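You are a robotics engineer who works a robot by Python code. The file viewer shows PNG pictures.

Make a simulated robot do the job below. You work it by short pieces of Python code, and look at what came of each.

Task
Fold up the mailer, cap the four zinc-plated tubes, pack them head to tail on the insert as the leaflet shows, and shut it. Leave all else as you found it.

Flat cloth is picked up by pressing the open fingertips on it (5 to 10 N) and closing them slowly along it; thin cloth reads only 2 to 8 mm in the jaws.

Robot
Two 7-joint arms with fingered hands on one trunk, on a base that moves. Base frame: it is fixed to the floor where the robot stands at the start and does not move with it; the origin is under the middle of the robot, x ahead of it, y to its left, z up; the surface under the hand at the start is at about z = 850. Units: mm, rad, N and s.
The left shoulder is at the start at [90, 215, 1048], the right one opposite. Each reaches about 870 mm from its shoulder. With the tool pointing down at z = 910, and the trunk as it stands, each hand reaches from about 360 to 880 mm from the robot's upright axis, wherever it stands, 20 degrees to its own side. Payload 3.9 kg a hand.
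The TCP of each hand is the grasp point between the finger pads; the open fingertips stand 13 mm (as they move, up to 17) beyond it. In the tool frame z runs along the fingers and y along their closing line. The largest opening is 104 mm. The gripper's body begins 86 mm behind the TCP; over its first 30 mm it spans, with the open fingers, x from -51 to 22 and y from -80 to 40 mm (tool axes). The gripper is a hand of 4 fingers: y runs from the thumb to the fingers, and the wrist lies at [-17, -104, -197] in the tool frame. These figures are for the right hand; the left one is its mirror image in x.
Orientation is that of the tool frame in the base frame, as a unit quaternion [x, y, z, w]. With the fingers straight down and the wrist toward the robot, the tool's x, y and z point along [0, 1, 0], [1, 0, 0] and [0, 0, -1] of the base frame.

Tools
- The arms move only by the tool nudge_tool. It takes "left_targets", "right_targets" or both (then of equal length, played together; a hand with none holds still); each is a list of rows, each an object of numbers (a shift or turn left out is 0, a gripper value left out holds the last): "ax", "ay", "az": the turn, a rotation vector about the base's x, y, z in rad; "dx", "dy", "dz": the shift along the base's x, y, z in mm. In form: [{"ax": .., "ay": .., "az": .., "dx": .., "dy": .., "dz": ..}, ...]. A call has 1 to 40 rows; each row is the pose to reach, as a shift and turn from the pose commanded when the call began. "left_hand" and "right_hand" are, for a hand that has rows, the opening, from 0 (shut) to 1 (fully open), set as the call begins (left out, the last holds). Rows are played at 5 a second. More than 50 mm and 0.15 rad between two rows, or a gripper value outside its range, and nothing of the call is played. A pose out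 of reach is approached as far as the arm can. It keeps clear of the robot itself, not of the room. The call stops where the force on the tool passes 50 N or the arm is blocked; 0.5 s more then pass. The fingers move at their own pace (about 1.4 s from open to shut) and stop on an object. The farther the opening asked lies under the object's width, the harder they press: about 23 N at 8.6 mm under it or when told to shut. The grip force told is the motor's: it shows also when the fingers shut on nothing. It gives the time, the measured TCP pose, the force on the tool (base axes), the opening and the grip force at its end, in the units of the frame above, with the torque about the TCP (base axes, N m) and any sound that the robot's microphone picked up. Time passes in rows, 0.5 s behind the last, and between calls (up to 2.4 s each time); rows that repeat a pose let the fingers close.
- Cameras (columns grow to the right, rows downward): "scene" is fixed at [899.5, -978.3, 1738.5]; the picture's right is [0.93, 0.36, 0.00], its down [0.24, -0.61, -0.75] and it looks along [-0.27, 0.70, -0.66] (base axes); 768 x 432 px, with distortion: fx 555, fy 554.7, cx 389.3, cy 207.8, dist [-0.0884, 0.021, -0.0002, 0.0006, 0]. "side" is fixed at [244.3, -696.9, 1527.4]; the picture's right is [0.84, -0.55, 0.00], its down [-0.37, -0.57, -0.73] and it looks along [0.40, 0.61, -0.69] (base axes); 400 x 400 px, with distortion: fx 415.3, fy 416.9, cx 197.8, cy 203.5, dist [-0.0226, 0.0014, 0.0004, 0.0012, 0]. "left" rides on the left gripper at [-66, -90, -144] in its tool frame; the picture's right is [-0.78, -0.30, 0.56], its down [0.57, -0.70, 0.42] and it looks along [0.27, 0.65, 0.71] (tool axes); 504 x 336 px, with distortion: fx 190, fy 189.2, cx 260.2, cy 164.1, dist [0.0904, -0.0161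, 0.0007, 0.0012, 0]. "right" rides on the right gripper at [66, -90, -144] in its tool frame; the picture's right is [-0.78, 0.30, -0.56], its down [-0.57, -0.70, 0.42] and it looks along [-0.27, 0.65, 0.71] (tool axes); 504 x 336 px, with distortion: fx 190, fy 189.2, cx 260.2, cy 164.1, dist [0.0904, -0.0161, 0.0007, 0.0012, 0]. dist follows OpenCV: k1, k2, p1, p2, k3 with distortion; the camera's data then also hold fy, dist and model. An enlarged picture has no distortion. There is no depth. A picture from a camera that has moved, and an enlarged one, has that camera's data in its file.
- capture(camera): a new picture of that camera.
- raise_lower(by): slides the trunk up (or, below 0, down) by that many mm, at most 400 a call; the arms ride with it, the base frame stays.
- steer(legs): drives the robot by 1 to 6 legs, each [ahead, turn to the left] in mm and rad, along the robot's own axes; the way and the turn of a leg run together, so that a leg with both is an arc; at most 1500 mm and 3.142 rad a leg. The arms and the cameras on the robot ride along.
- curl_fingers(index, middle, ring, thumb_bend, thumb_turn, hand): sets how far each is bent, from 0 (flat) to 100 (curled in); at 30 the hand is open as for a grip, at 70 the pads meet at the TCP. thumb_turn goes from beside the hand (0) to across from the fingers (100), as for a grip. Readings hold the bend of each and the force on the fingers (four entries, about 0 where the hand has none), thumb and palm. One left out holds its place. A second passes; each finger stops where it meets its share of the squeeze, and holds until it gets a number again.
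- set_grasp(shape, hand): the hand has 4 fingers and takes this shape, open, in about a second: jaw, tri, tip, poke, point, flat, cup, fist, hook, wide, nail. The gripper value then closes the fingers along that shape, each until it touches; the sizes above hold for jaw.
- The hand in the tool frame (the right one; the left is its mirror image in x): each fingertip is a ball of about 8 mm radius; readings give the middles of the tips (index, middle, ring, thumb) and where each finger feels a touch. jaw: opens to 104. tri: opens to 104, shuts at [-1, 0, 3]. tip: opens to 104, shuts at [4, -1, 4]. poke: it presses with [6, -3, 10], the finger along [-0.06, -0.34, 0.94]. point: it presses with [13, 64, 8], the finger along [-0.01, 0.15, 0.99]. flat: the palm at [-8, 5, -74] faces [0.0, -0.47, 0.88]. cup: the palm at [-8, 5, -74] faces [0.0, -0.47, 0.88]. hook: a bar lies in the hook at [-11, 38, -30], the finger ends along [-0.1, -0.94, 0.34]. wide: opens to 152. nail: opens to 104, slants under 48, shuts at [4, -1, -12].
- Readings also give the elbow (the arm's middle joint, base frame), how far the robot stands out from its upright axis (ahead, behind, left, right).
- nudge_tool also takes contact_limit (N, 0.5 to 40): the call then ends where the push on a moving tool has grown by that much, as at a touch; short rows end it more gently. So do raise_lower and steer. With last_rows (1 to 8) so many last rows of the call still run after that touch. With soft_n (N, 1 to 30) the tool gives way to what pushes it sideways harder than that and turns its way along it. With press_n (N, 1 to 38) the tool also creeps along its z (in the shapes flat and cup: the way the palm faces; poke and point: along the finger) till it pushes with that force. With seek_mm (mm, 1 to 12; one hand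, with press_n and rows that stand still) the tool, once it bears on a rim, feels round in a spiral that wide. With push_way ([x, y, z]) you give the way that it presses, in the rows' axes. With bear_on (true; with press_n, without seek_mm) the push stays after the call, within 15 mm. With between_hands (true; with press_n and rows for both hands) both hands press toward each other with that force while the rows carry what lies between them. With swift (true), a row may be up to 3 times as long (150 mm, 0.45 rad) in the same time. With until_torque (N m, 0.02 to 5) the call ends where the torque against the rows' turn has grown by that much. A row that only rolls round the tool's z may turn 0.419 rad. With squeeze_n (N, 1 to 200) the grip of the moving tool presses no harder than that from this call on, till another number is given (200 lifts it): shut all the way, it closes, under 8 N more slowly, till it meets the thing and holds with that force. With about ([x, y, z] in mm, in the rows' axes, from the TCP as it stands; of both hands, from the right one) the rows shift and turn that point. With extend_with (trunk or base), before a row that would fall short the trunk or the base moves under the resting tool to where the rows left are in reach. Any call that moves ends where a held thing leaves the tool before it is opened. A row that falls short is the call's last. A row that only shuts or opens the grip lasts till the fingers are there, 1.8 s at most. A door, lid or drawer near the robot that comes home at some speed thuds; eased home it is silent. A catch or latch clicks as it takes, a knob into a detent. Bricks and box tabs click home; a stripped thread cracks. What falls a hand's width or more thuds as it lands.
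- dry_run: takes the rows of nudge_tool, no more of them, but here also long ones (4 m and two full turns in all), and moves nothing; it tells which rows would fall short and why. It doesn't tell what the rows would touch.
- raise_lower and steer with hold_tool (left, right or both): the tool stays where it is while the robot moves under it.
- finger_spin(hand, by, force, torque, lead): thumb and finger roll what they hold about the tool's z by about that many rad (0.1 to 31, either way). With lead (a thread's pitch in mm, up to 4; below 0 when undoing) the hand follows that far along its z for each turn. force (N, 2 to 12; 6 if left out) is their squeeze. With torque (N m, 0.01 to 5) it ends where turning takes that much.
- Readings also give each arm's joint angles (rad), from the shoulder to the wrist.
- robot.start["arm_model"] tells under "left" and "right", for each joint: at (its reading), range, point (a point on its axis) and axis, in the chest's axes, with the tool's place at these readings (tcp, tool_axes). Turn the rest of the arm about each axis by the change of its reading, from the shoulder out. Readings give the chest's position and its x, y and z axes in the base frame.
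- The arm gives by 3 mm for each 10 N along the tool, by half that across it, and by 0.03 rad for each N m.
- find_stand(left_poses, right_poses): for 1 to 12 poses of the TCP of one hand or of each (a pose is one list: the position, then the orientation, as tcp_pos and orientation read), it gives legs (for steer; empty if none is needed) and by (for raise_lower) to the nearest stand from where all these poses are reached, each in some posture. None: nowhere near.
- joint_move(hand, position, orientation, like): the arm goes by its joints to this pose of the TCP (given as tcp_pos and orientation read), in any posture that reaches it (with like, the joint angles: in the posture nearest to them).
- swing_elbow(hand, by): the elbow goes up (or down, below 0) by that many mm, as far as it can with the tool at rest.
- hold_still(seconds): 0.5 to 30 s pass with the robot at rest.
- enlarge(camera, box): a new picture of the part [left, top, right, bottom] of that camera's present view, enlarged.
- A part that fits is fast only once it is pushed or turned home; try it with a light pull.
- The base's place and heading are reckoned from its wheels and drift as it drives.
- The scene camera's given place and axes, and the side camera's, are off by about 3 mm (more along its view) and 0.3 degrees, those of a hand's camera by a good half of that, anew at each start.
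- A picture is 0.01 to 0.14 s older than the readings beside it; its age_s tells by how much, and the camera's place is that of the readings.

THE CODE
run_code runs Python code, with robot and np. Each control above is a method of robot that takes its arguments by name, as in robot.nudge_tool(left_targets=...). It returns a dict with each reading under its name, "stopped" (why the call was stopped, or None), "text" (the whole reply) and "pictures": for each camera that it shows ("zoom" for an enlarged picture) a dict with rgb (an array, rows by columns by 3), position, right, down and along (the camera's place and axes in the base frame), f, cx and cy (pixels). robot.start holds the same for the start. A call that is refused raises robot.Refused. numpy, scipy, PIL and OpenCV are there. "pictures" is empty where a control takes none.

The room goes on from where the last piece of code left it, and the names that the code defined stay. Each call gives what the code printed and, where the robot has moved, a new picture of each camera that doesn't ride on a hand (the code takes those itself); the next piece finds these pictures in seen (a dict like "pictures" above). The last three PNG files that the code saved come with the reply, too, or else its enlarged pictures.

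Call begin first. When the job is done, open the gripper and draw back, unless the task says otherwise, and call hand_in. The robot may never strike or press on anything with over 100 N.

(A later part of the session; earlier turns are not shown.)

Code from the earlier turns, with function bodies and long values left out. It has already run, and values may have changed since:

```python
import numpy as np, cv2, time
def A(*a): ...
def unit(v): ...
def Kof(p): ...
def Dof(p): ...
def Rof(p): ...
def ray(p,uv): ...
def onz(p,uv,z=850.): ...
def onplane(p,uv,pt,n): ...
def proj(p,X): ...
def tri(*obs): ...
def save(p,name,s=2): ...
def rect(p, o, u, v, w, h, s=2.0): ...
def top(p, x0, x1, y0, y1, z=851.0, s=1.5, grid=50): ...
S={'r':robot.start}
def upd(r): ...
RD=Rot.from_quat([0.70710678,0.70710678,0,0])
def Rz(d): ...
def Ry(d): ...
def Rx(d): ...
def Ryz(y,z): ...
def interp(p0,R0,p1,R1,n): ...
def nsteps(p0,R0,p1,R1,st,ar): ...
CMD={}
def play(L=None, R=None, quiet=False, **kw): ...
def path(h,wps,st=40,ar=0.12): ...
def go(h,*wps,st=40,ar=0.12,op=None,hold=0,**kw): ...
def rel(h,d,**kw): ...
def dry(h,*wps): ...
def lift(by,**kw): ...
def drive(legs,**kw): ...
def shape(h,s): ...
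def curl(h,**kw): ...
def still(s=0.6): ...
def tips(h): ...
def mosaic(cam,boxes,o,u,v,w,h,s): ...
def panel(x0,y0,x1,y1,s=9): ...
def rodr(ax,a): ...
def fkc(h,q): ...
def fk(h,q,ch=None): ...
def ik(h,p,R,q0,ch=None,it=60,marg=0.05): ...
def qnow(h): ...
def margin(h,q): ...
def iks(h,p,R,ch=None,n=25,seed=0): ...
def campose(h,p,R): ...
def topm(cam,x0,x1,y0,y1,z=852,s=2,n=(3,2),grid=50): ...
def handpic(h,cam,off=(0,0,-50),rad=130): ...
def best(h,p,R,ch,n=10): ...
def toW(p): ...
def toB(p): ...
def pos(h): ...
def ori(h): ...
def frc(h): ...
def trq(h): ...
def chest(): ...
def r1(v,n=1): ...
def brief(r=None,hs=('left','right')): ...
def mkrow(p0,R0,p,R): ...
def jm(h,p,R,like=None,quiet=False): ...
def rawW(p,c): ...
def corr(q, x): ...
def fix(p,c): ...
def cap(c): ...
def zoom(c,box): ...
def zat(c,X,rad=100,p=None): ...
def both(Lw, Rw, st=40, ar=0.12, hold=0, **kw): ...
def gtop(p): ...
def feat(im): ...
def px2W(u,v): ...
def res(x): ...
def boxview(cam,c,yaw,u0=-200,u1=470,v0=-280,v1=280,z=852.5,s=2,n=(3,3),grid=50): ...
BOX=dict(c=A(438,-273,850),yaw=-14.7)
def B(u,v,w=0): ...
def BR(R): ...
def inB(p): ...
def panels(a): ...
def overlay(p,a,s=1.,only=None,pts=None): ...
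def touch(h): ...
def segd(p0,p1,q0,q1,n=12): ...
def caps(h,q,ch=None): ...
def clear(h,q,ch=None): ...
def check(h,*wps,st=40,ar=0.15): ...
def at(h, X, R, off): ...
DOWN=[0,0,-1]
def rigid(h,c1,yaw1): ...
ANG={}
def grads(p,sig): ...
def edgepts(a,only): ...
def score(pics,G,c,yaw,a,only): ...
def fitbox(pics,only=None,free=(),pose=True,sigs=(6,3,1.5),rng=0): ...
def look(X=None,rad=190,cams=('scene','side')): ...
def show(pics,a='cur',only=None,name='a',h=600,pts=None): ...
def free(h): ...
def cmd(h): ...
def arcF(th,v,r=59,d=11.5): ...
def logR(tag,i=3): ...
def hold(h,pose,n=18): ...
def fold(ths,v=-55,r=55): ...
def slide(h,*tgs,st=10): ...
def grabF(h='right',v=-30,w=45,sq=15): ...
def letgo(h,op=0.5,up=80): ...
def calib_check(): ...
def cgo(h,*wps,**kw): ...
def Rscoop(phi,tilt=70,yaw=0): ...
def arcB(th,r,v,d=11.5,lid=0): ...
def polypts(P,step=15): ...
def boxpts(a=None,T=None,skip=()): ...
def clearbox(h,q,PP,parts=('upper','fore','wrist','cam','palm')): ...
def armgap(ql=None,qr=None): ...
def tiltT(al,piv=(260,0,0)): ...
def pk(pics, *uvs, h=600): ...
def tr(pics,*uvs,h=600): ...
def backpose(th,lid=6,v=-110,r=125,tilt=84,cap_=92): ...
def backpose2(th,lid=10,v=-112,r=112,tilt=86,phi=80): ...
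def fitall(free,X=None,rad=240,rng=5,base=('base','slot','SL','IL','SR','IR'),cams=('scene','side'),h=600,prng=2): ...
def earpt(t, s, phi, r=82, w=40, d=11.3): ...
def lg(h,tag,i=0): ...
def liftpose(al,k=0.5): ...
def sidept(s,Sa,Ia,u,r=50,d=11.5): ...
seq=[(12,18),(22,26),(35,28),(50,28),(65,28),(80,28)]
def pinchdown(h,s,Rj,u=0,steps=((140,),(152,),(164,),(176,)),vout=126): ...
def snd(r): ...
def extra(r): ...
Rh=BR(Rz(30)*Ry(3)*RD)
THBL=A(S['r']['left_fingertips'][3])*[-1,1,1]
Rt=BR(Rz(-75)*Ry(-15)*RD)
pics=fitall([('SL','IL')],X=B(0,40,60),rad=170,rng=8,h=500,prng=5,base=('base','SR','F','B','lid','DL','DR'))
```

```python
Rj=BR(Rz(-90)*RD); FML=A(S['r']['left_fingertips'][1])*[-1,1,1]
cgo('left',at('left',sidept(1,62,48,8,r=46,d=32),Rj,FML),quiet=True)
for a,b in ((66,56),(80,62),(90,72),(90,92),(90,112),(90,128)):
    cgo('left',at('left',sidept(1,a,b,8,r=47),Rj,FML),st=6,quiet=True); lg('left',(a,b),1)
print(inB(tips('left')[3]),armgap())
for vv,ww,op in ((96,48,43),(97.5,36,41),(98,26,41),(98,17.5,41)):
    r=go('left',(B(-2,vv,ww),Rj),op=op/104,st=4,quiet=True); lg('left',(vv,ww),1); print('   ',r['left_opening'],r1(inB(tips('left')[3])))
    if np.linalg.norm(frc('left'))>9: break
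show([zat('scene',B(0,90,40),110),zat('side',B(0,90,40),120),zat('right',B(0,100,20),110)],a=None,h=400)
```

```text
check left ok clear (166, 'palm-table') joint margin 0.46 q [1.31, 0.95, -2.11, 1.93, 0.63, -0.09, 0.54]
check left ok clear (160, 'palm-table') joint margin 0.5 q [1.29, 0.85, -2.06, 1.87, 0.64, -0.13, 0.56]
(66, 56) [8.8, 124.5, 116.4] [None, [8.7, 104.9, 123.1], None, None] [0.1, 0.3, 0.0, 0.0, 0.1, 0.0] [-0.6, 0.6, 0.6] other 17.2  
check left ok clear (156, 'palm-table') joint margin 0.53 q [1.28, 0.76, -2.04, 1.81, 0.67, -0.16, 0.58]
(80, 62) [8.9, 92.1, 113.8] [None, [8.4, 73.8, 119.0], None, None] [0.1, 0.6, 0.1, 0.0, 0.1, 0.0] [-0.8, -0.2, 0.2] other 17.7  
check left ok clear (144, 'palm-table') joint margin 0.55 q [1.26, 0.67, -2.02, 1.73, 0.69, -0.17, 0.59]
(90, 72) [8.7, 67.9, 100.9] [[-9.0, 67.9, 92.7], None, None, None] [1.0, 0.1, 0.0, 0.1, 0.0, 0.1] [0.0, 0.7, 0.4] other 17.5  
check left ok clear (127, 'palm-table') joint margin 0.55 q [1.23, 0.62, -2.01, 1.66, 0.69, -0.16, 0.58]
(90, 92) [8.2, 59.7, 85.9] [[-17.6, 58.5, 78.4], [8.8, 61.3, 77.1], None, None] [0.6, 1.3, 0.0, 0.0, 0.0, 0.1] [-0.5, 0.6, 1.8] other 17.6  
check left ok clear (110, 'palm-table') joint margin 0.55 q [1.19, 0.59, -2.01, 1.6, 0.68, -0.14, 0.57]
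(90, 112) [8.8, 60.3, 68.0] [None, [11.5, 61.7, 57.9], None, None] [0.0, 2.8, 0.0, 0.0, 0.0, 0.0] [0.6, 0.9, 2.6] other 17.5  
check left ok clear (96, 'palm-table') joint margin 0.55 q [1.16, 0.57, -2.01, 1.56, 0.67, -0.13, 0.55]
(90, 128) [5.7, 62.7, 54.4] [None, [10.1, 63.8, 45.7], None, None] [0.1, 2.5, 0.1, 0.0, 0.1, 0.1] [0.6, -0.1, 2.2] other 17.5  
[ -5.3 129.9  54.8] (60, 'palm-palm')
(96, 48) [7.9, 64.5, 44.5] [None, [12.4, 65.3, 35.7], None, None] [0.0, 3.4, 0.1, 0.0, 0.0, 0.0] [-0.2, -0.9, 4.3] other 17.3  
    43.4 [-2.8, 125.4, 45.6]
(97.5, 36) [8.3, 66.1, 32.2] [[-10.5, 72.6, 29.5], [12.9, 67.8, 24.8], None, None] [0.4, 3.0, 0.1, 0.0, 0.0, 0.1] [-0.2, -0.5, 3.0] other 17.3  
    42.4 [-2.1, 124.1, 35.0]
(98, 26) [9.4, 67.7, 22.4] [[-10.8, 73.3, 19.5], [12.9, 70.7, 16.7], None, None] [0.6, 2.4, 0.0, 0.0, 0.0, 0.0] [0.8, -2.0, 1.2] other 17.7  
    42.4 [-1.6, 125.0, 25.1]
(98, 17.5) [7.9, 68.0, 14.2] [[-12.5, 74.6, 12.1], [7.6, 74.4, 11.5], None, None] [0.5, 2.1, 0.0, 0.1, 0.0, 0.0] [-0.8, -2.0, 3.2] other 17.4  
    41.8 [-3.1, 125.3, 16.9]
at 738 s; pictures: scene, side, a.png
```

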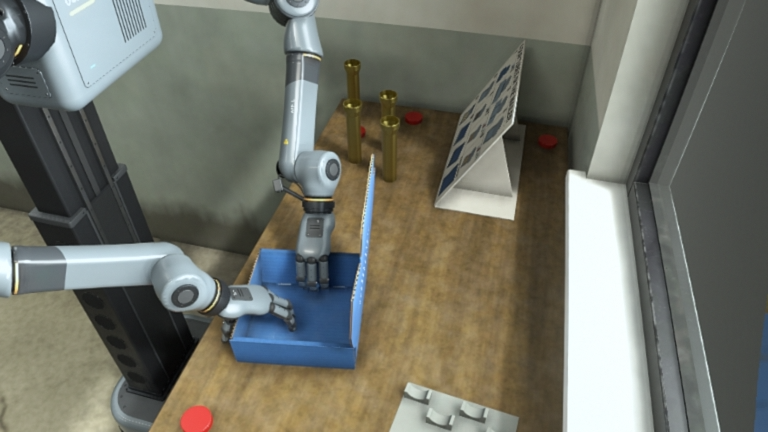

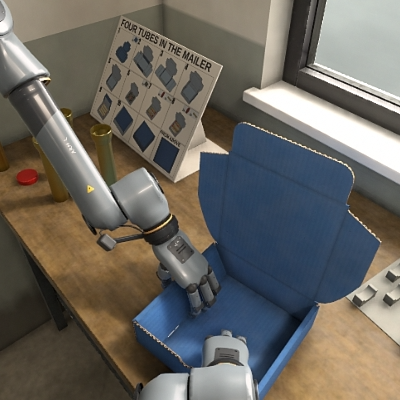

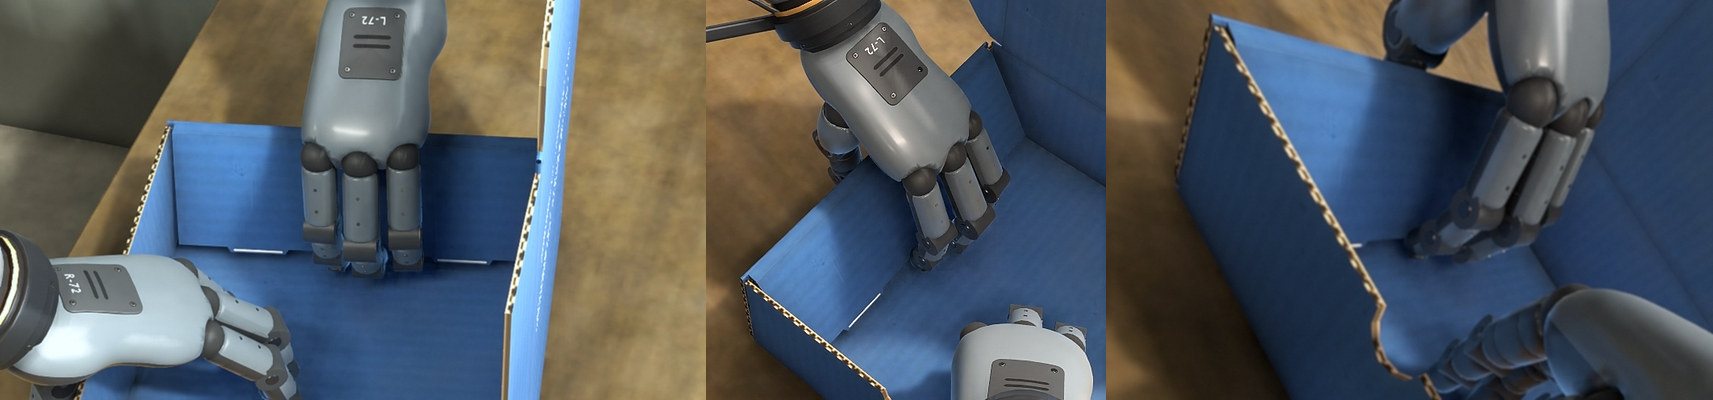

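```python
go('right',None,hold=5,press_n=28,bear_on=True,push_way=DOWN,quiet=True)
r=go('left',B(-2,103,18.5),op=0,st=2,hold=4,squeeze_n=200,quiet=True); lg('left','shut',1); print('  op',r['left_opening'],extra(r))
for i in range(10):
    r=go('left',cmd('left')[0]+[0,0,0.5]+Rz(BOX['yaw']).apply([0,2.5,0]),st=2,hold=3,quiet=True); lg('left','pull',1); print('  op',r['left_opening'],r['left_mean force'],extra(r))
    if r['left_opening']<9.8 or np.linalg.norm(r['left_mean force'])>16 or 'heard' in r: break
```

```text
shut [8.0, 78.8, 15.3] [[-11.5, 85.1, 13.4], [8.7, 84.9, 12.8], [28.5, 86.4, 15.5], [-3.1, 114.3, 16.4]] [8.5, 3.8, 0.9, 0.1, 18.4, 0.1] [-0.4, 4.7, 0.5] other 28.8  
  op 29.7 {}
pull [8.0, 81.0, 13.3] [[-12.4, 87.9, 12.1], [7.9, 87.7, 12.2], [28.7, 87.4, 14.4], [-3.4, 115.4, 14.8]] [8.8, 4.4, 1.2, 0.0, 17.6, 0.0] [-0.3, 2.6, 0.4] other 27.9  
  op 26.8 [-1.61, 2.43, 0.4] {}
pull [8.4, 81.5, 14.6] [[-11.6, 88.1, 13.7], [8.5, 87.5, 12.5], [29.8, 88.2, 16.5], [-3.4, 115.2, 15.8]] [9.0, 5.9, 2.2, 0.0, 18.2, 0.0] [0.9, -1.2, -3.6] other 28.5  
  op 24.5 [0.36, -0.31, -3.68] {}
pull [7.8, 84.6, 15.4] [[-11.4, 90.9, 14.6], [8.7, 90.4, 13.9], [28.7, 91.0, 18.0], [-3.1, 115.5, 17.4]] [9.7, 6.0, 1.9, 0.1, 16.6, 0.0] [1.3, -2.2, -4.6] other 28.9  
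  op 23.0 [1.82, -2.29, -5.38] {}
pull [8.7, 88.4, 13.8] [[-11.8, 94.2, 12.7], [9.3, 95.1, 12.6], [29.5, 95.6, 16.7], [-2.2, 116.9, 17.0]] [9.6, 5.5, 1.8, 0.1, 14.7, 0.0] [1.1, -3.5, -7.3] other 27.6  
  op 22.0 [3.27, -2.66, -7.66] {}
pull [8.7, 92.5, 14.7] [[-10.9, 97.6, 13.8], [9.2, 98.8, 13.2], [29.4, 98.3, 16.3], [-1.7, 118.1, 16.9]] [9.0, 5.9, 1.8, 0.1, 13.5, 0.1] [2.3, -4.1, -8.4] other 25.7  
  op 20.9 [3.63, -3.59, -7.66] {}
pull [7.5, 93.6, 14.7] [[-11.5, 99.8, 14.4], [8.3, 99.7, 13.5], [28.5, 100.9, 17.8], [-2.6, 118.6, 16.2]] [9.4, 4.9, 1.9, 0.0, 12.2, 0.1] [1.5, -4.8, -9.9] other 27.4  
  op 20.3 [3.5, -4.41, -9.16] {}
pull [8.7, 99.7, 15.0] [[-9.6, 104.3, 15.6], [8.8, 105.0, 15.5], [28.8, 105.6, 18.8], [-2.6, 117.3, 18.1]] [9.3, 5.4, 1.6, 0.0, 11.3, 0.0] [1.1, -4.7, -8.0] other 28.3  
  op 15.8 [2.71, -4.84, -8.73] {}
pull [8.3, 102.6, 16.5] [[-10.1, 109.4, 16.7], [8.7, 109.1, 17.1], [27.8, 109.5, 21.6], [-2.6, 118.8, 19.7]] [10.7, 5.5, 1.5, 0.0, 11.9, 0.0] [1.8, -6.1, -6.6] other 26.6  
  op 9.8 [3.09, -5.57, -7.71] {}
pull [7.1, 105.1, 16.0] [[-11.4, 110.1, 16.4], [7.4, 110.8, 15.8], [27.4, 110.4, 21.4], [-3.8, 119.1, 19.6]] [11.5, 7.3, 2.1, 0.0, 12.0, 0.1] [0.1, -8.8, -10.5] other 26.4  
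  op 9.1 [2.8, -8.17, -10.39] {}
at 753 s; pictures: scene, side
```

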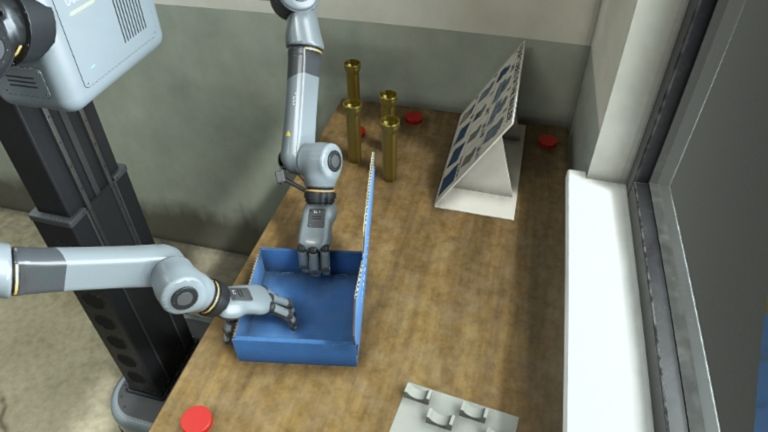

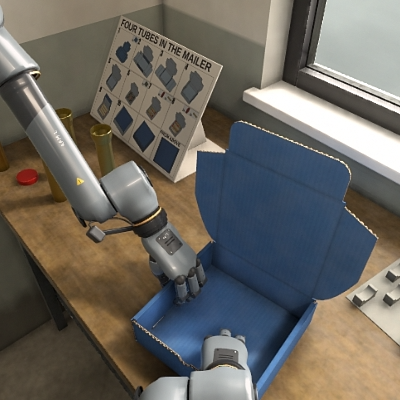

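```python
CMD.clear()
for i in range(3):
    r=go('left',pos('left')+[0,0,-2.5],st=2,hold=3,quiet=True); lg('left','dn',1); print('  op',r['left_opening'],r['left_mean force'],extra(r)); CMD.clear()
    if r['left_mean force'][2]>3: break
r=go('left',None,op=0.3,hold=6,quiet=True); lg('left','open',1); print('  op',r['left_opening'],extra(r))
r=rel('left',[0,0,110],st=15,quiet=True); print(extra(r))
cgo('left',([380,-200,1060],Rz(-40)*RD),quiet=True)
r=rel('right',[0,0,120],quiet=True); print(extra(r))
ANG.update(SL=90,IL=180,FL=90,BL=90)
pics=fitall([('B','lid'),'F'],X=B(0,0,40),rad=140,rng=3,h=600,prng=5,base=('base','SR','SL','IL','F','B'))
```

```text
dn [7.6, 106.3, 17.0] [[-10.7, 111.0, 16.7], [7.8, 111.2, 17.6], [28.2, 111.4, 21.9], [-3.3, 120.2, 19.8]] [11.7, 7.5, 2.0, 0.0, 12.6, 0.0] [-0.3, -9.1, -7.3] other 26.6  
  op 9.3 [2.63, -8.22, -7.15] {}
dn [7.5, 104.6, 16.6] [[-11.5, 108.8, 16.1], [7.6, 109.5, 16.3], [27.6, 109.5, 20.9], [-3.9, 118.7, 18.9]] [11.5, 6.9, 2.3, 0.0, 15.2, 0.1] [-0.1, -5.2, 0.1] other 26.0  
  op 8.8 [1.9, -5.04, 0.44] {}
dn [7.6, 104.7, 16.4] [[-11.5, 109.3, 15.9], [7.7, 109.6, 15.2], [27.3, 109.5, 20.5], [-3.6, 119.4, 19.0]] [11.7, 7.1, 2.3, 0.0, 15.1, 0.1] [0.1, -5.6, 3.4] other 26.7  
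  op 8.8 [1.48, -5.57, 2.06] {}
open [9.2, 98.0, 14.3] None [0.1, 0.0, 0.1, 0.0, 0.0, 0.1] [1.2, 0.4, 0.4] other 28.2  
  op 30.2 {'heard': 'click, click, click, click'}
{}
check left ok clear (181, 'palm-table') joint margin 0.15 q [0.81, 1.44, -1.61, 2.36, 0.23, -0.57, 1.09]
{}
box [441.5, -469.4] 11.16 {} score 0.967
box [441.5, -469.4] 11.16 {'B': 84.5, 'lid': 0.2} score 0.676
box [441.5, -469.4] 11.16 {'F': 89.4} score 0.69
at 767 s; pictures: scene, side, a.png
```

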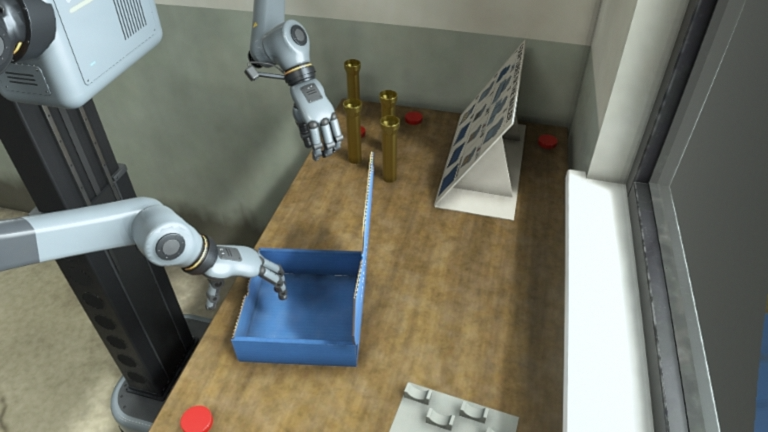

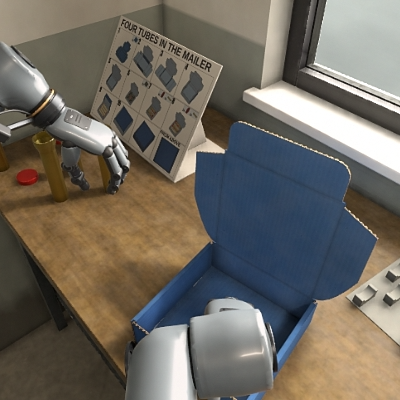

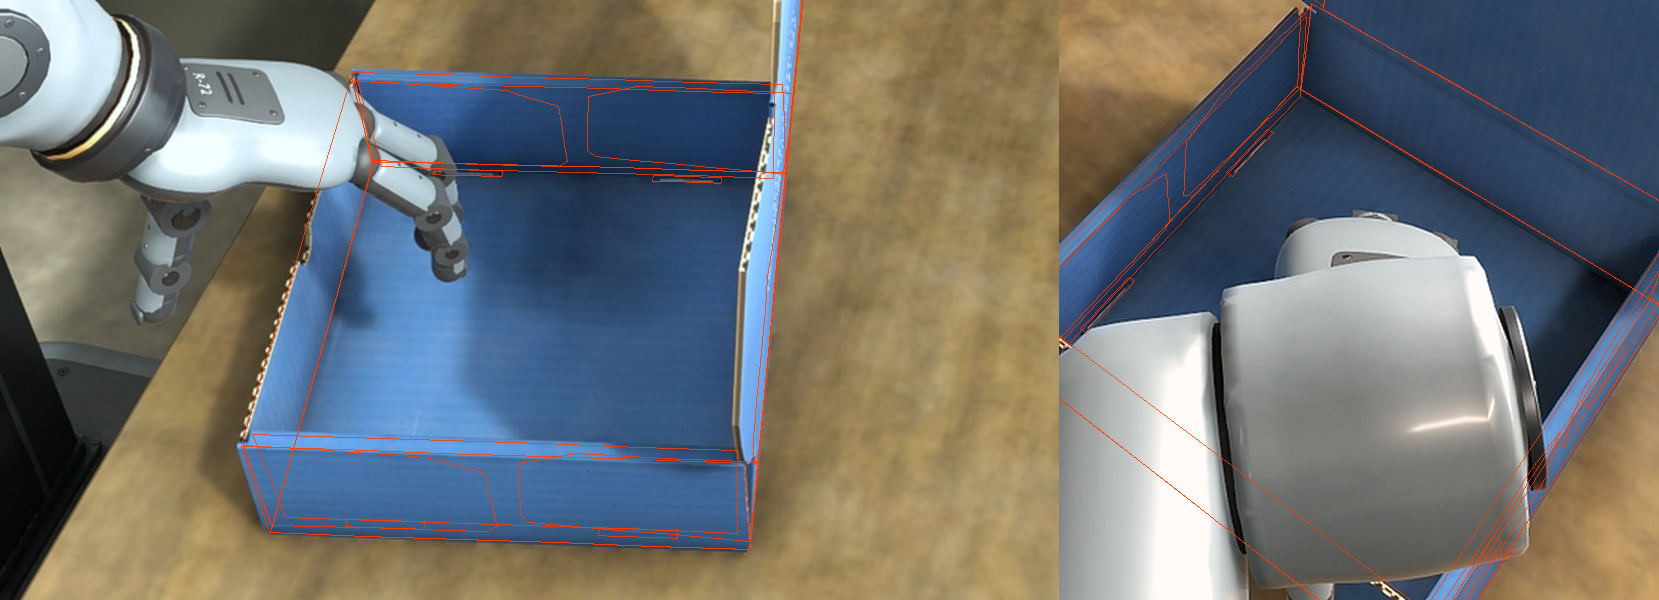

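```python
def bright(p,g=1.8): q=dict(p); q['rgb']=np.clip(p['rgb'].astype(float)*g,0,255).astype(np.uint8); return q
cgo('right',([400,-680,1050],Rz(30)*RD),quiet=True)
cgo('left',(B(10,150,150),BR(Rz(-30)*RD)),quiet=True)
show([bright(zat('scene',B(58,106,10),30)),bright(zat('scene',B(-58,106,10),30))],a=None,h=430)
show([bright(zat('left',B(0,-106,30),90)),bright(zat('side',B(0,106,30),90))],a=None,h=560,name='b')
```

```text
check right ok clear (172, 'palm-table') joint margin 0.3 q [-0.28, 1.55, -0.4, 2.19, 0.94, -0.41, 0.27]
check left ok clear (188, 'palm-table') joint margin 0.23 q [0.75, 0.83, -1.55, 2.01, 0.09, -1.06, 1.47]
at 770 s; pictures: scene, side, a.png, b.png
```

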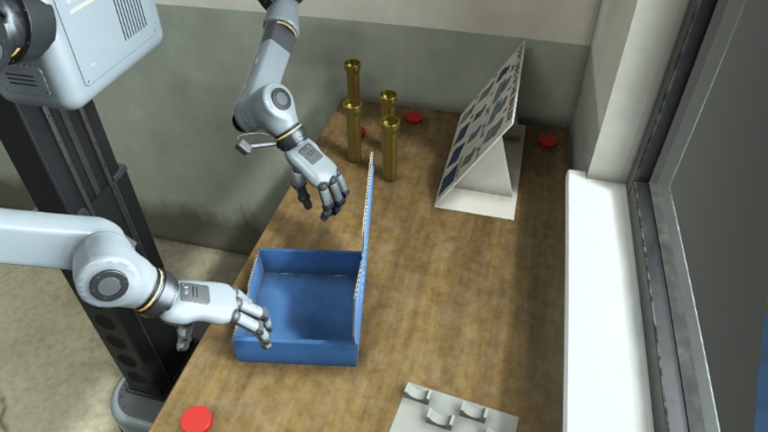

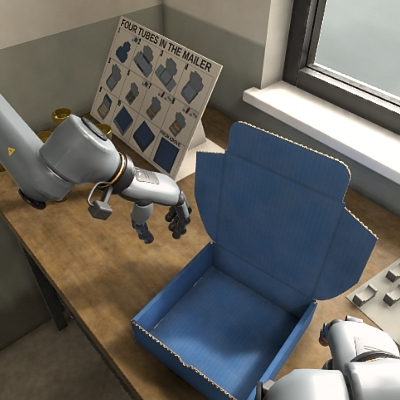

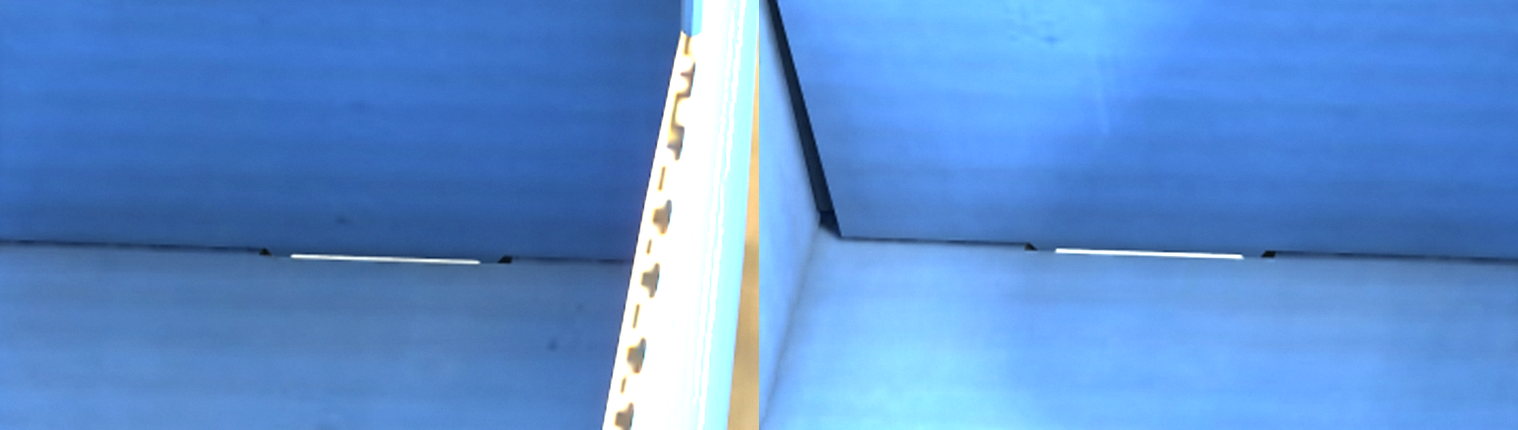

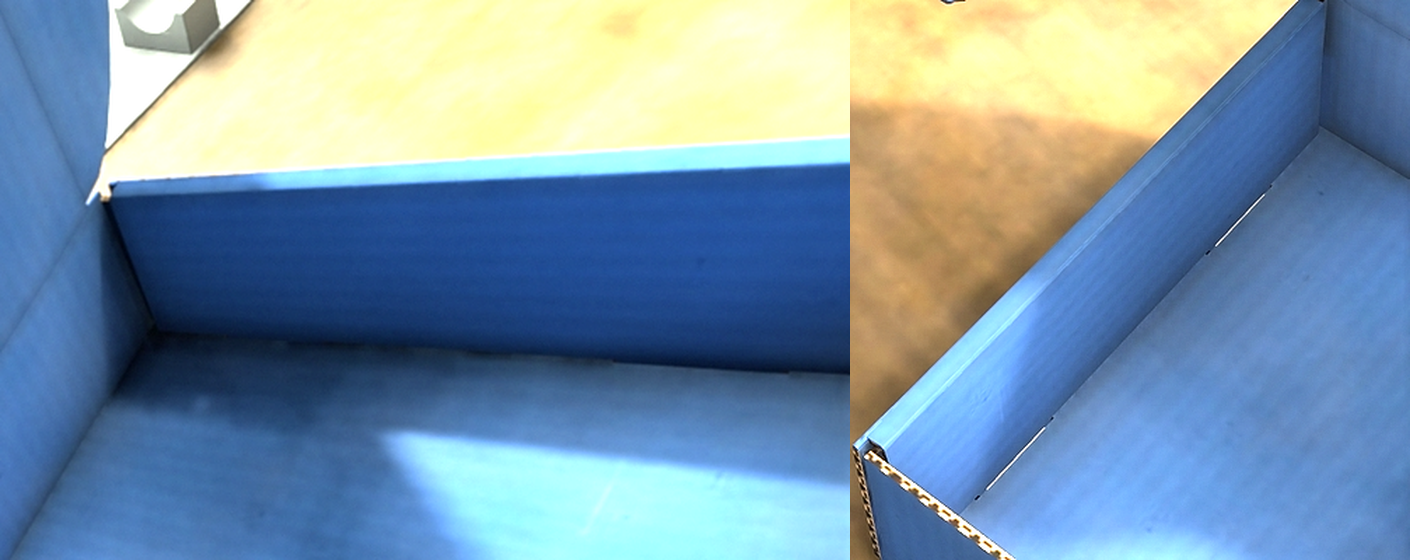

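```python
go('left',None,op=0.75,hold=4,quiet=True); FML=A(S['r']['left_fingertips'][1])*[-1,1,1]; print(FML)
cgo('left',at('left',B(0,108,110),Rj,FML),at('left',B(0,108,88),Rj,FML),quiet=True)
r=rel('left',[0,0,-12],st=2,contact_limit=3,quiet=True); lg('left','touch',1); print(extra(r).get('heard'))
for n in (8,14):
    r=go('left',None,hold=5,press_n=n,push_way=DOWN,quiet=True); lg('left',n,1); print(extra(r))
z1=bright(zat('scene',B(-58,106,10),30))
r=rel('left',[0,0,40],quiet=True); print(extra(r))
show([z1,bright(zat('scene',B(-58,106,10),30))],a=None,h=430)
```

```text
[-10.5  46.7   3.9]
check left ok clear (130, 'palm-table') joint margin 0.49 q [1.18, 0.81, -2.04, 1.79, 0.52, -0.13, 0.62]
touch [-2.9, 104.8, 78.8] [[-24.8, 108.3, 71.3], None, None, None] [0.5, 0.0, 0.0, 0.0, 0.0, 0.1] [0.0, 0.0, 0.1] other 0.1 stopped in row 6 (left hand): the force on the tool changed by as much as was asked; the commanded pose now lies on the row's line, as far along as the tool got 
None
8 [-1.2, 105.4, 79.2] [[-23.6, 108.0, 73.2], [-1.5, 106.9, 72.8], None, None] [1.5, 6.8, 0.0, 0.0, 0.0, 0.0] [-0.5, 0.6, 9.0] other 0.1  
{}
14 [-1.0, 101.4, 77.5] [[-22.9, 103.6, 70.8], [-0.4, 103.3, 71.4], None, None] [3.0, 8.1, 0.1, 0.0, 0.1, 0.1] [0.3, -0.4, 12.4] other 0.1  
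{}
{}
at 780 s; pictures: scene, side, a.png
```

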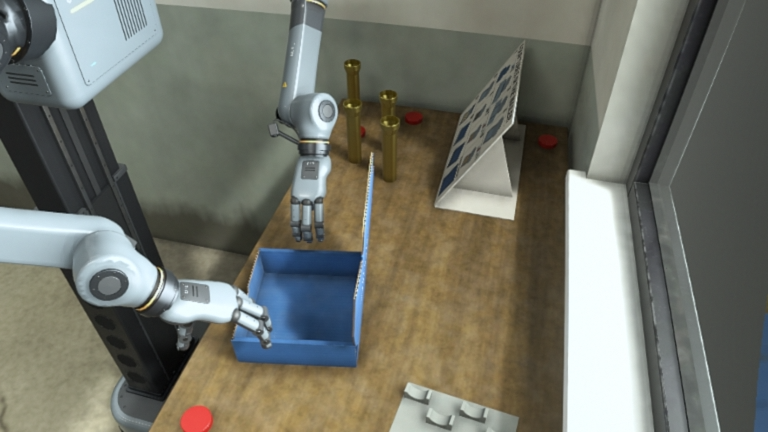

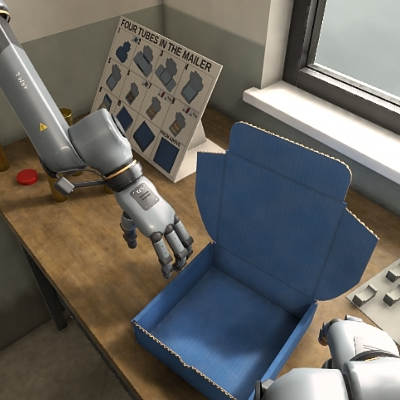

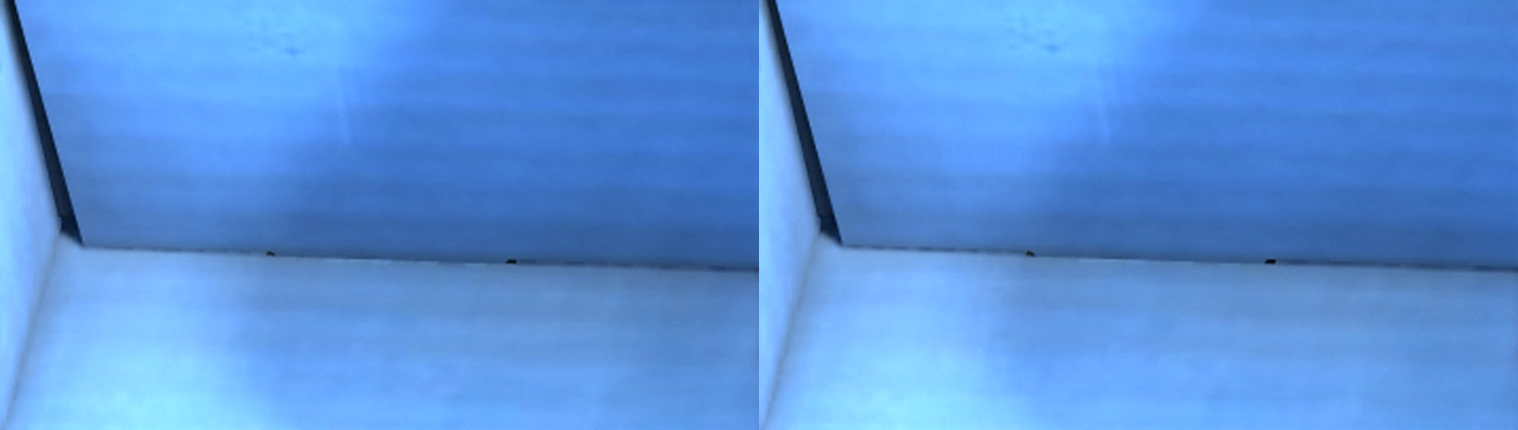

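```python
cgo('left',([400,-220,1040],Rz(-40)*RD),quiet=True)
go('right',None,op=0.75,hold=4,quiet=True); FM=A(S['r']['right_fingertips'][1]); print(FM)
RjR=BR(Rz(90)*RD)
cgo('right',at('right',B(0,-111,130),RjR,FM),at('right',B(0,-111,88),RjR,FM),quiet=True)
r=rel('right',[0,0,-12],st=2,contact_limit=3,quiet=True); lg('right','touch',1); print(extra(r).get('heard'))
for n in (7,12):
    r=go('right',None,hold=4,press_n=n,push_way=DOWN,quiet=True); lg('right',n,1); print(extra(r))
r=rel('right',[0,0,60],quiet=True); print(extra(r))
cgo('right',([520,-660,1040],Rz(20)*RD),quiet=True)
show([bright(zat('left',B(0,-106,30),90),1.5),zat('right',[760,-660,860],130)],a=None,h=500)
```

```text
check left ok clear (166, 'palm-table') joint margin 0.27 q [0.84, 1.31, -1.63, 2.25, 0.21, -0.58, 1.12]
[-11.1  46.6   4.5]
check right ok clear (130, 'palm-table') joint margin 0.37 q [0.52, 0.96, -0.83, 1.37, 1.8, -1.19, -1.61]
touch [-0.7, -109.8, 80.5] [None, [-0.7, -109.1, 71.3], None, None] [0.0, 2.3, 0.1, 0.0, 0.0, 0.0] [0.1, -1.0, 3.0] other 0.0 stopped in row 6 (right hand): the force on the tool changed by as much as was asked; the commanded pose now lies on the row's line, as far along as the tool got 
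None
7 [-0.2, -109.3, 79.2] [None, [-0.2, -108.7, 70.9], None, None] [0.0, 6.5, 0.0, 0.0, 0.0, 0.0] [-0.1, -1.5, 6.8] other 0.1  
{}
12 [0.3, -108.9, 79.4] [None, [-1.7, -107.7, 70.6], None, None] [0.0, 12.7, 0.0, 0.1, 0.0, 0.0] [-2.2, -1.2, 13.0] other 0.1  
{}
{}
check right ok clear (178, 'palm-table') joint margin 0.62 q [0.22, 1.22, -0.67, 1.89, 0.84, -0.67, 0.4]
at 795 s; pictures: scene, side, a.png
```

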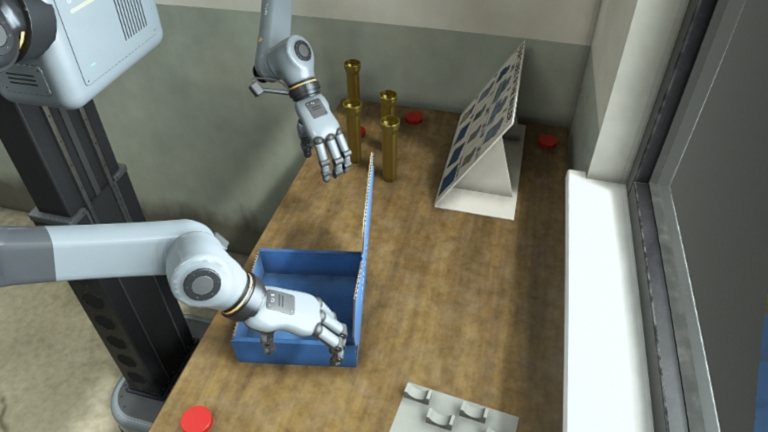

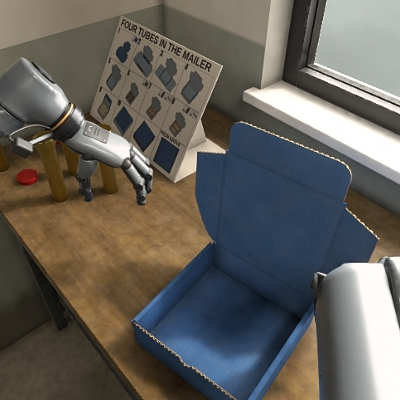

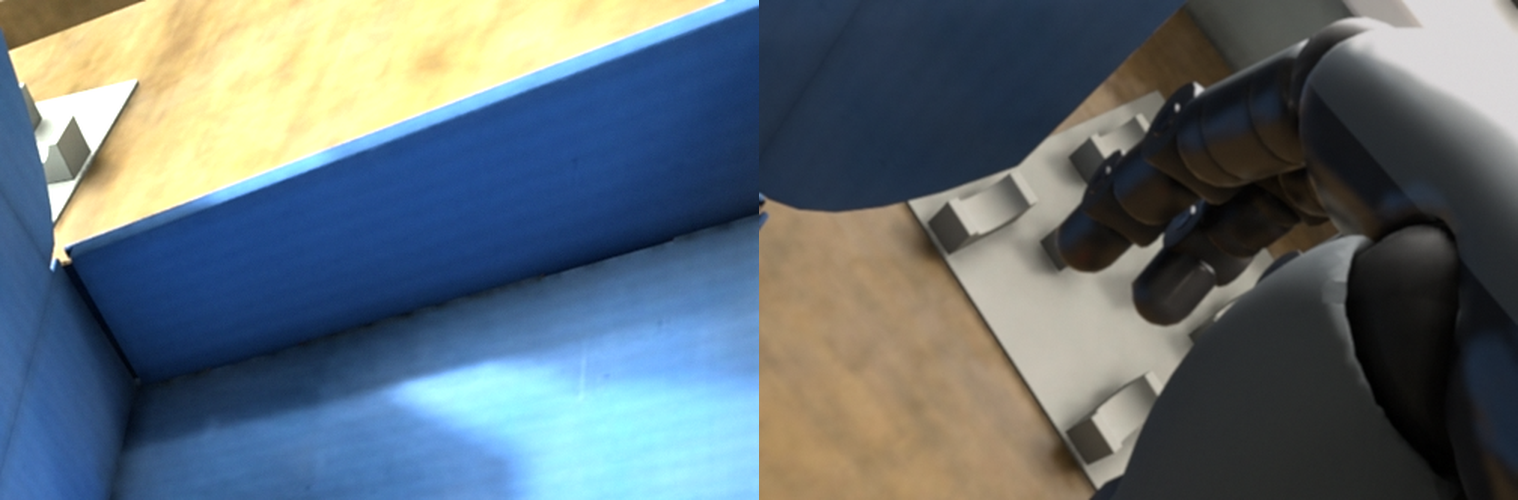

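```python
r=upd(robot.raise_lower(by=-170,hold_tool='both')); CMD.clear(); print(qnow('left'),qnow('right'),chest()[0],clear('left',qnow('left')))
cgo('right',([560,-760,1040],Rz(0)*RD),([680,-800,1020],Rz(-10)*RD),quiet=True)
zi1=zat('right',[763,-675,860],150)
cgo('right',([600,-780,960],Rz(-25)*Ry(-15)*RD),quiet=True)
zi2=zat('right',[763,-675,860],150)
ins=[zi1,zi2]; show(ins,a=None,h=640)
save(np.hstack([top(z,630,900,-810,-540,852.5,2.6,20) for z in ins]),'b',1)
```

```text
[ 1.   1.5 -1.6  2.5  0.5 -0.7  1. ] [ 0.3  1.4 -0.5  2.1  1.  -0.8  0.4] [ -29.4 -340.4 1340.1] (195, 'wrist-tubeA')
check right ok clear (195, 'palm-backwall') joint margin 0.52 q [0.72, 0.99, -0.68, 1.17, 0.93, -0.88, 0.46]
check right ok clear (151, 'palm-table') joint margin 0.93 q [0.22, 1.0, -0.56, 1.58, 0.09, -0.81, 1.29]
at 801 s; pictures: scene, side, a.png, b.png
```

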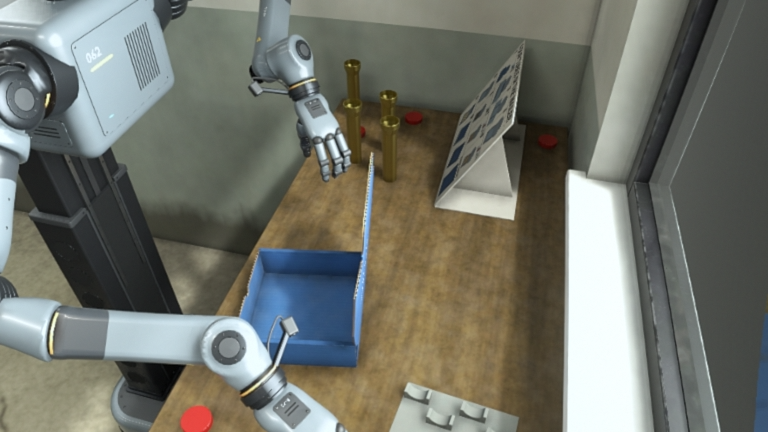

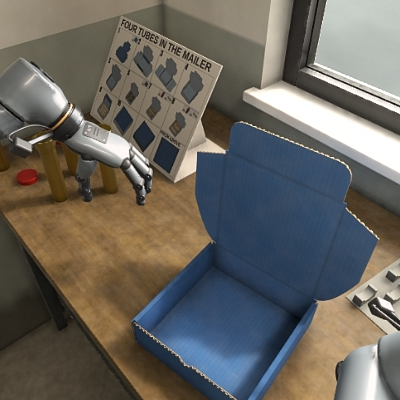

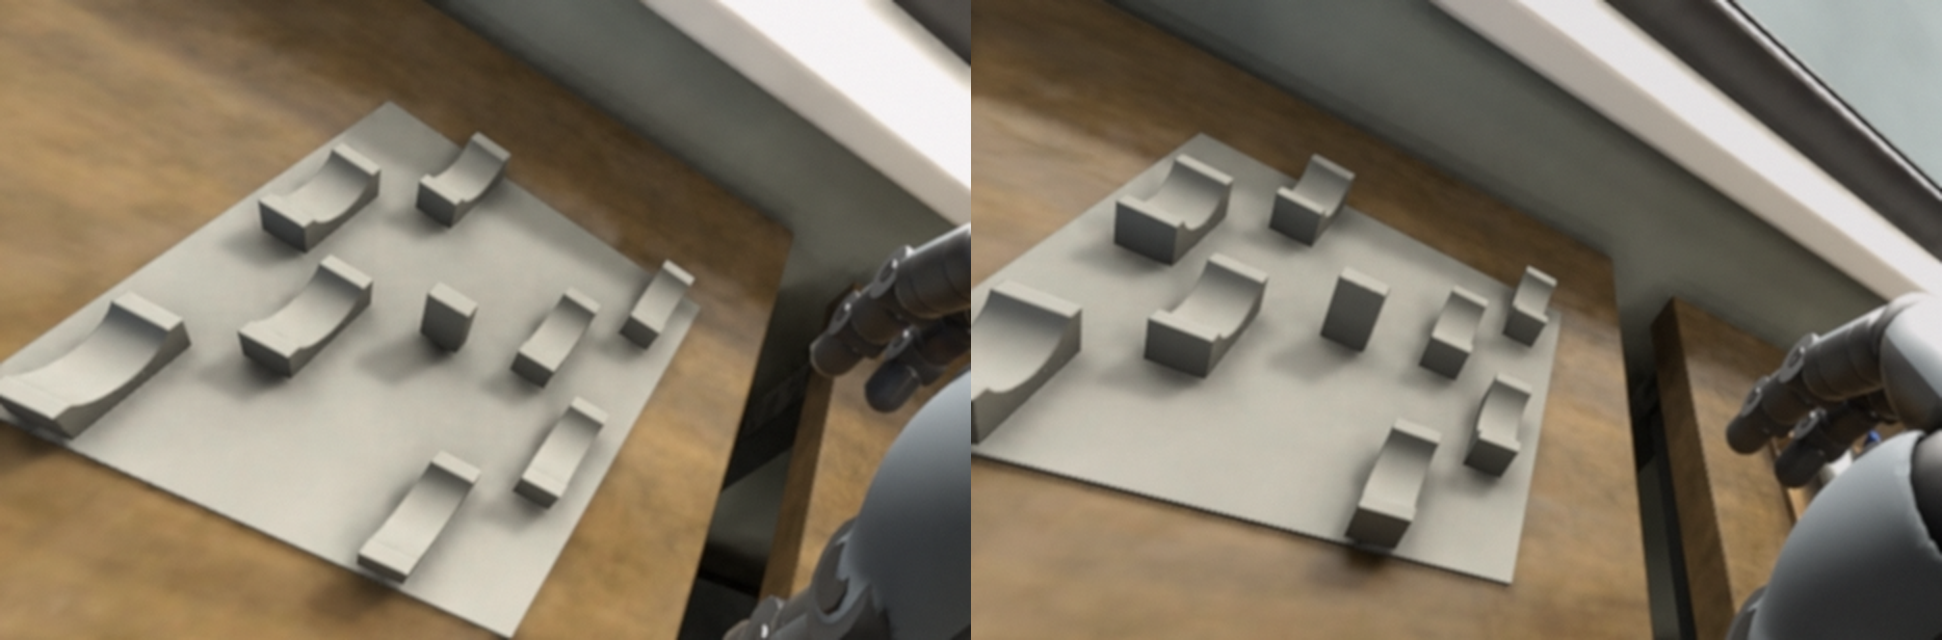

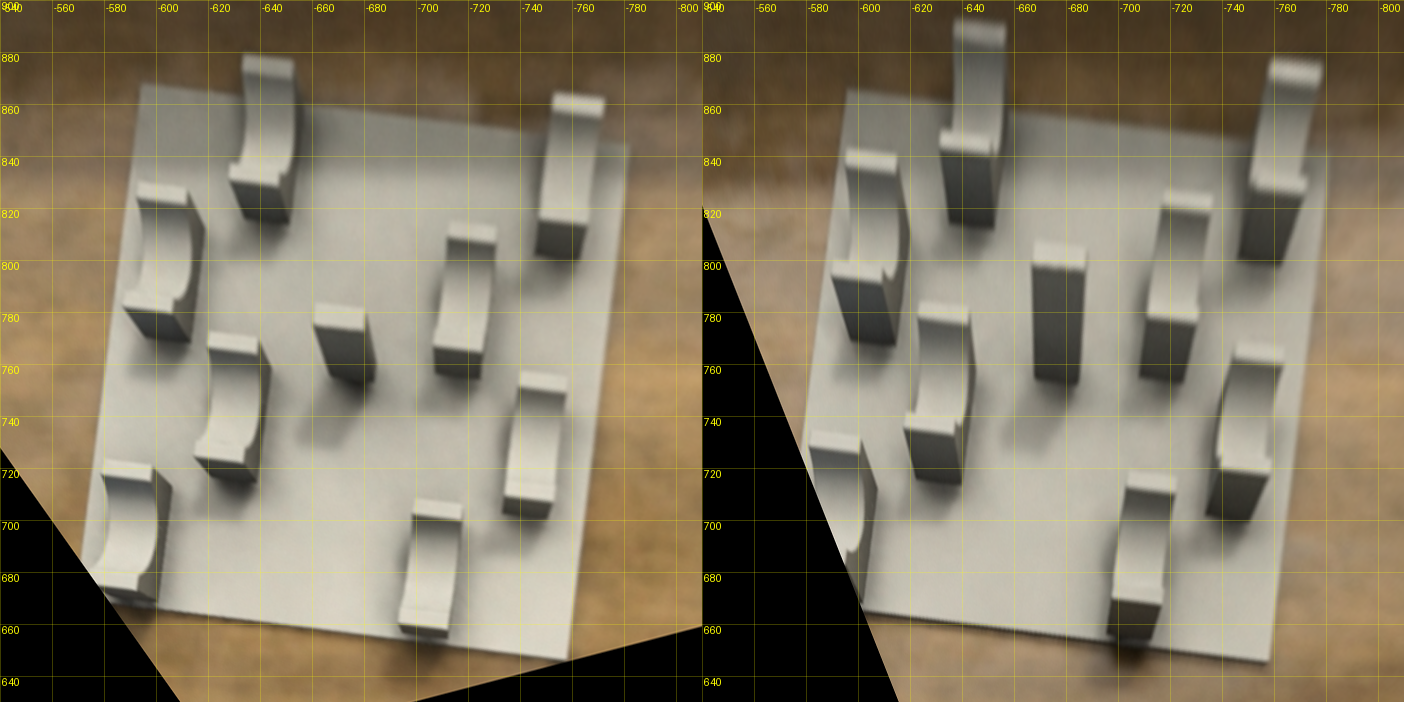

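```python
INS=dict(c=A(756.5,-676,850),yaw=-6.9)
def inI(p): return Rz(-INS['yaw']).apply(A(p)-INS['c'])
for nm,a,b in (('post TFL',(427,294),(1337,277)),('post TFR',(469,316),(1383,296)),('post TBR',(477,305),(1389,286)),('post BFR',(457,351),(1359,350)),('corner BL',(390,101),(1201,133)),('corner FR',(513,636),(1512,581)),
               ('c2L TFL',(240,333),(1146,320)),('c2L TFR',(289,361),(1212,342)),('c2L TBR',(372,281),(1268,276)),('c1R TFL',(360,557),(1360,503)),('c1R TBR',(480,470),(1440,432)),('c3L TBR',(379,166),(1232,177)),('c3L TFL',(260,205),(1116,202)),('c4R TBR',(694,275),(1556,279))):
    x,e=tri(*pk(ins,a,b,h=640)); print(nm,r1(x),r1(inI(x)),e)
```

```text
post TFL [756.2, -666.6, 886.0] [-1.4, 9.3, 36.0] [0.4, 0.4]
post TFR [755.3, -684.1, 885.5] [-0.2, -8.2, 35.5] [0.2, 0.2]
post TBR [760.3, -684.8, 888.0] [4.9, -8.3, 38.0] [0.4, 0.4]
post BFR [755.3, -683.4, 849.9] [-0.3, -7.5, -0.1] [0.1, 0.1]
corner BL [870.0, -594.3, 849.6] [102.8, 94.7, -0.4] [0.7, 0.7]
corner FR [647.3, -758.5, 851.5] [-98.5, -95.0, 1.5] [0.0, 0.0]
c2L TFL [717.2, -621.4, 870.5] [-45.6, 49.5, 20.5] [0.1, 0.1]
c2L TFR [713.0, -639.9, 873.3] [-47.5, 30.6, 23.3] [0.1, 0.1]
c2L TBR [758.5, -644.8, 872.1] [-1.7, 31.2, 22.1] [0.5, 0.5]
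c1R TFL [655.2, -695.6, 876.6] [-98.3, -31.7, 26.6] [0.5, 0.5]
c1R TBR [699.4, -717.3, 872.8] [-51.7, -47.8, 22.8] [0.2, 0.2]
c3L TBR [813.2, -618.6, 872.4] [49.4, 63.8, 22.4] [0.8, 0.8]
c3L TFL [769.0, -597.0, 872.6] [2.9, 79.9, 22.6] [0.1, 0.1]
c4R TBR [848.5, -769.1, 870.2] [102.6, -81.4, 20.2] [0.9, 0.9]
at 801 s; pictures: none, as the robot has not moved
```

```python
INS=dict(c=A(758,-676,850),yaw=-6.9)
cgo('left',([450,-230,1070],Rz(-30)*Ry(-20)*RD),quiet=True)
cgo('right',([620,-740,1000],Rz(-7)*Ry(-5)*RD),quiet=True)
r=upd(robot.raise_lower(by=-140,hold_tool='right')); CMD.clear(); print(qnow('left'),qnow('right'),chest()[0],clear('left',qnow('left')),pos('left'))
shape('right','tri'); go('right',None,op=0.35,hold=6,quiet=True); print(S['r']['right_fingertips'])
Ri=Rz(INS['yaw'])*Ry(-8)*RD
Pi=INS['c']+Rz(INS['yaw']).apply([0,1.5,29])
check('right',(Pi+[0,0,60],Ri),(Pi,Ri)); 
cgo('right',(Pi+[0,0,70],Ri),(Pi+[0,0,28],Ri),quiet=True)
z=zat('right',INS['c']+[0,0,35],60); show([z],a=None,h=500,pts=[INS['c']+Rz(INS['yaw']).apply([a,b,37]) for a in (-3.3,3.3) for b in (-9,9)])
```

```text
check left ok clear (189, 'wrist-tubeA') joint margin 0.05 q [0.88, 1.5, -1.51, 2.38, -0.19, -0.59, 1.62]
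check right ok clear (166, 'palm-table') joint margin 0.88 q [0.43, 1.14, -0.66, 1.63, 0.67, -0.81, 0.81]
[ 0.7  1.5 -1.4  2.4 -0.1 -0.6  1.5] [ 0.6  1.3 -0.5  1.8  0.9 -1.   0.7] [ -28.9 -340.9 1198.7] (113, 'fore-tubeB') [ 451.9 -229.3  930.2]
tri [[12.1, 58.4, 2.9], [-10.9, 59.5, 3.4], [-29.9, -7.0, -51.0], [0.2, -60.6, 0.9]] [31.0, 30.0, 93.0, 34.0, 98.0]
[[9.6, 26.0, 4.2], [-10.4, 25.8, 4.6], [-30.8, -7.6, -54.2], [0.6, -26.8, 3.2]]
check right ok clear (69, 'palm-table') joint margin 0.83 q [0.89, 0.74, -0.84, 1.02, 0.68, -0.76, 0.67]
check right ok clear (97, 'palm-table') joint margin 0.83 q [0.9, 0.78, -0.82, 1.08, 0.7, -0.82, 0.67]
at 812 s; pictures: scene, side, a.png
```

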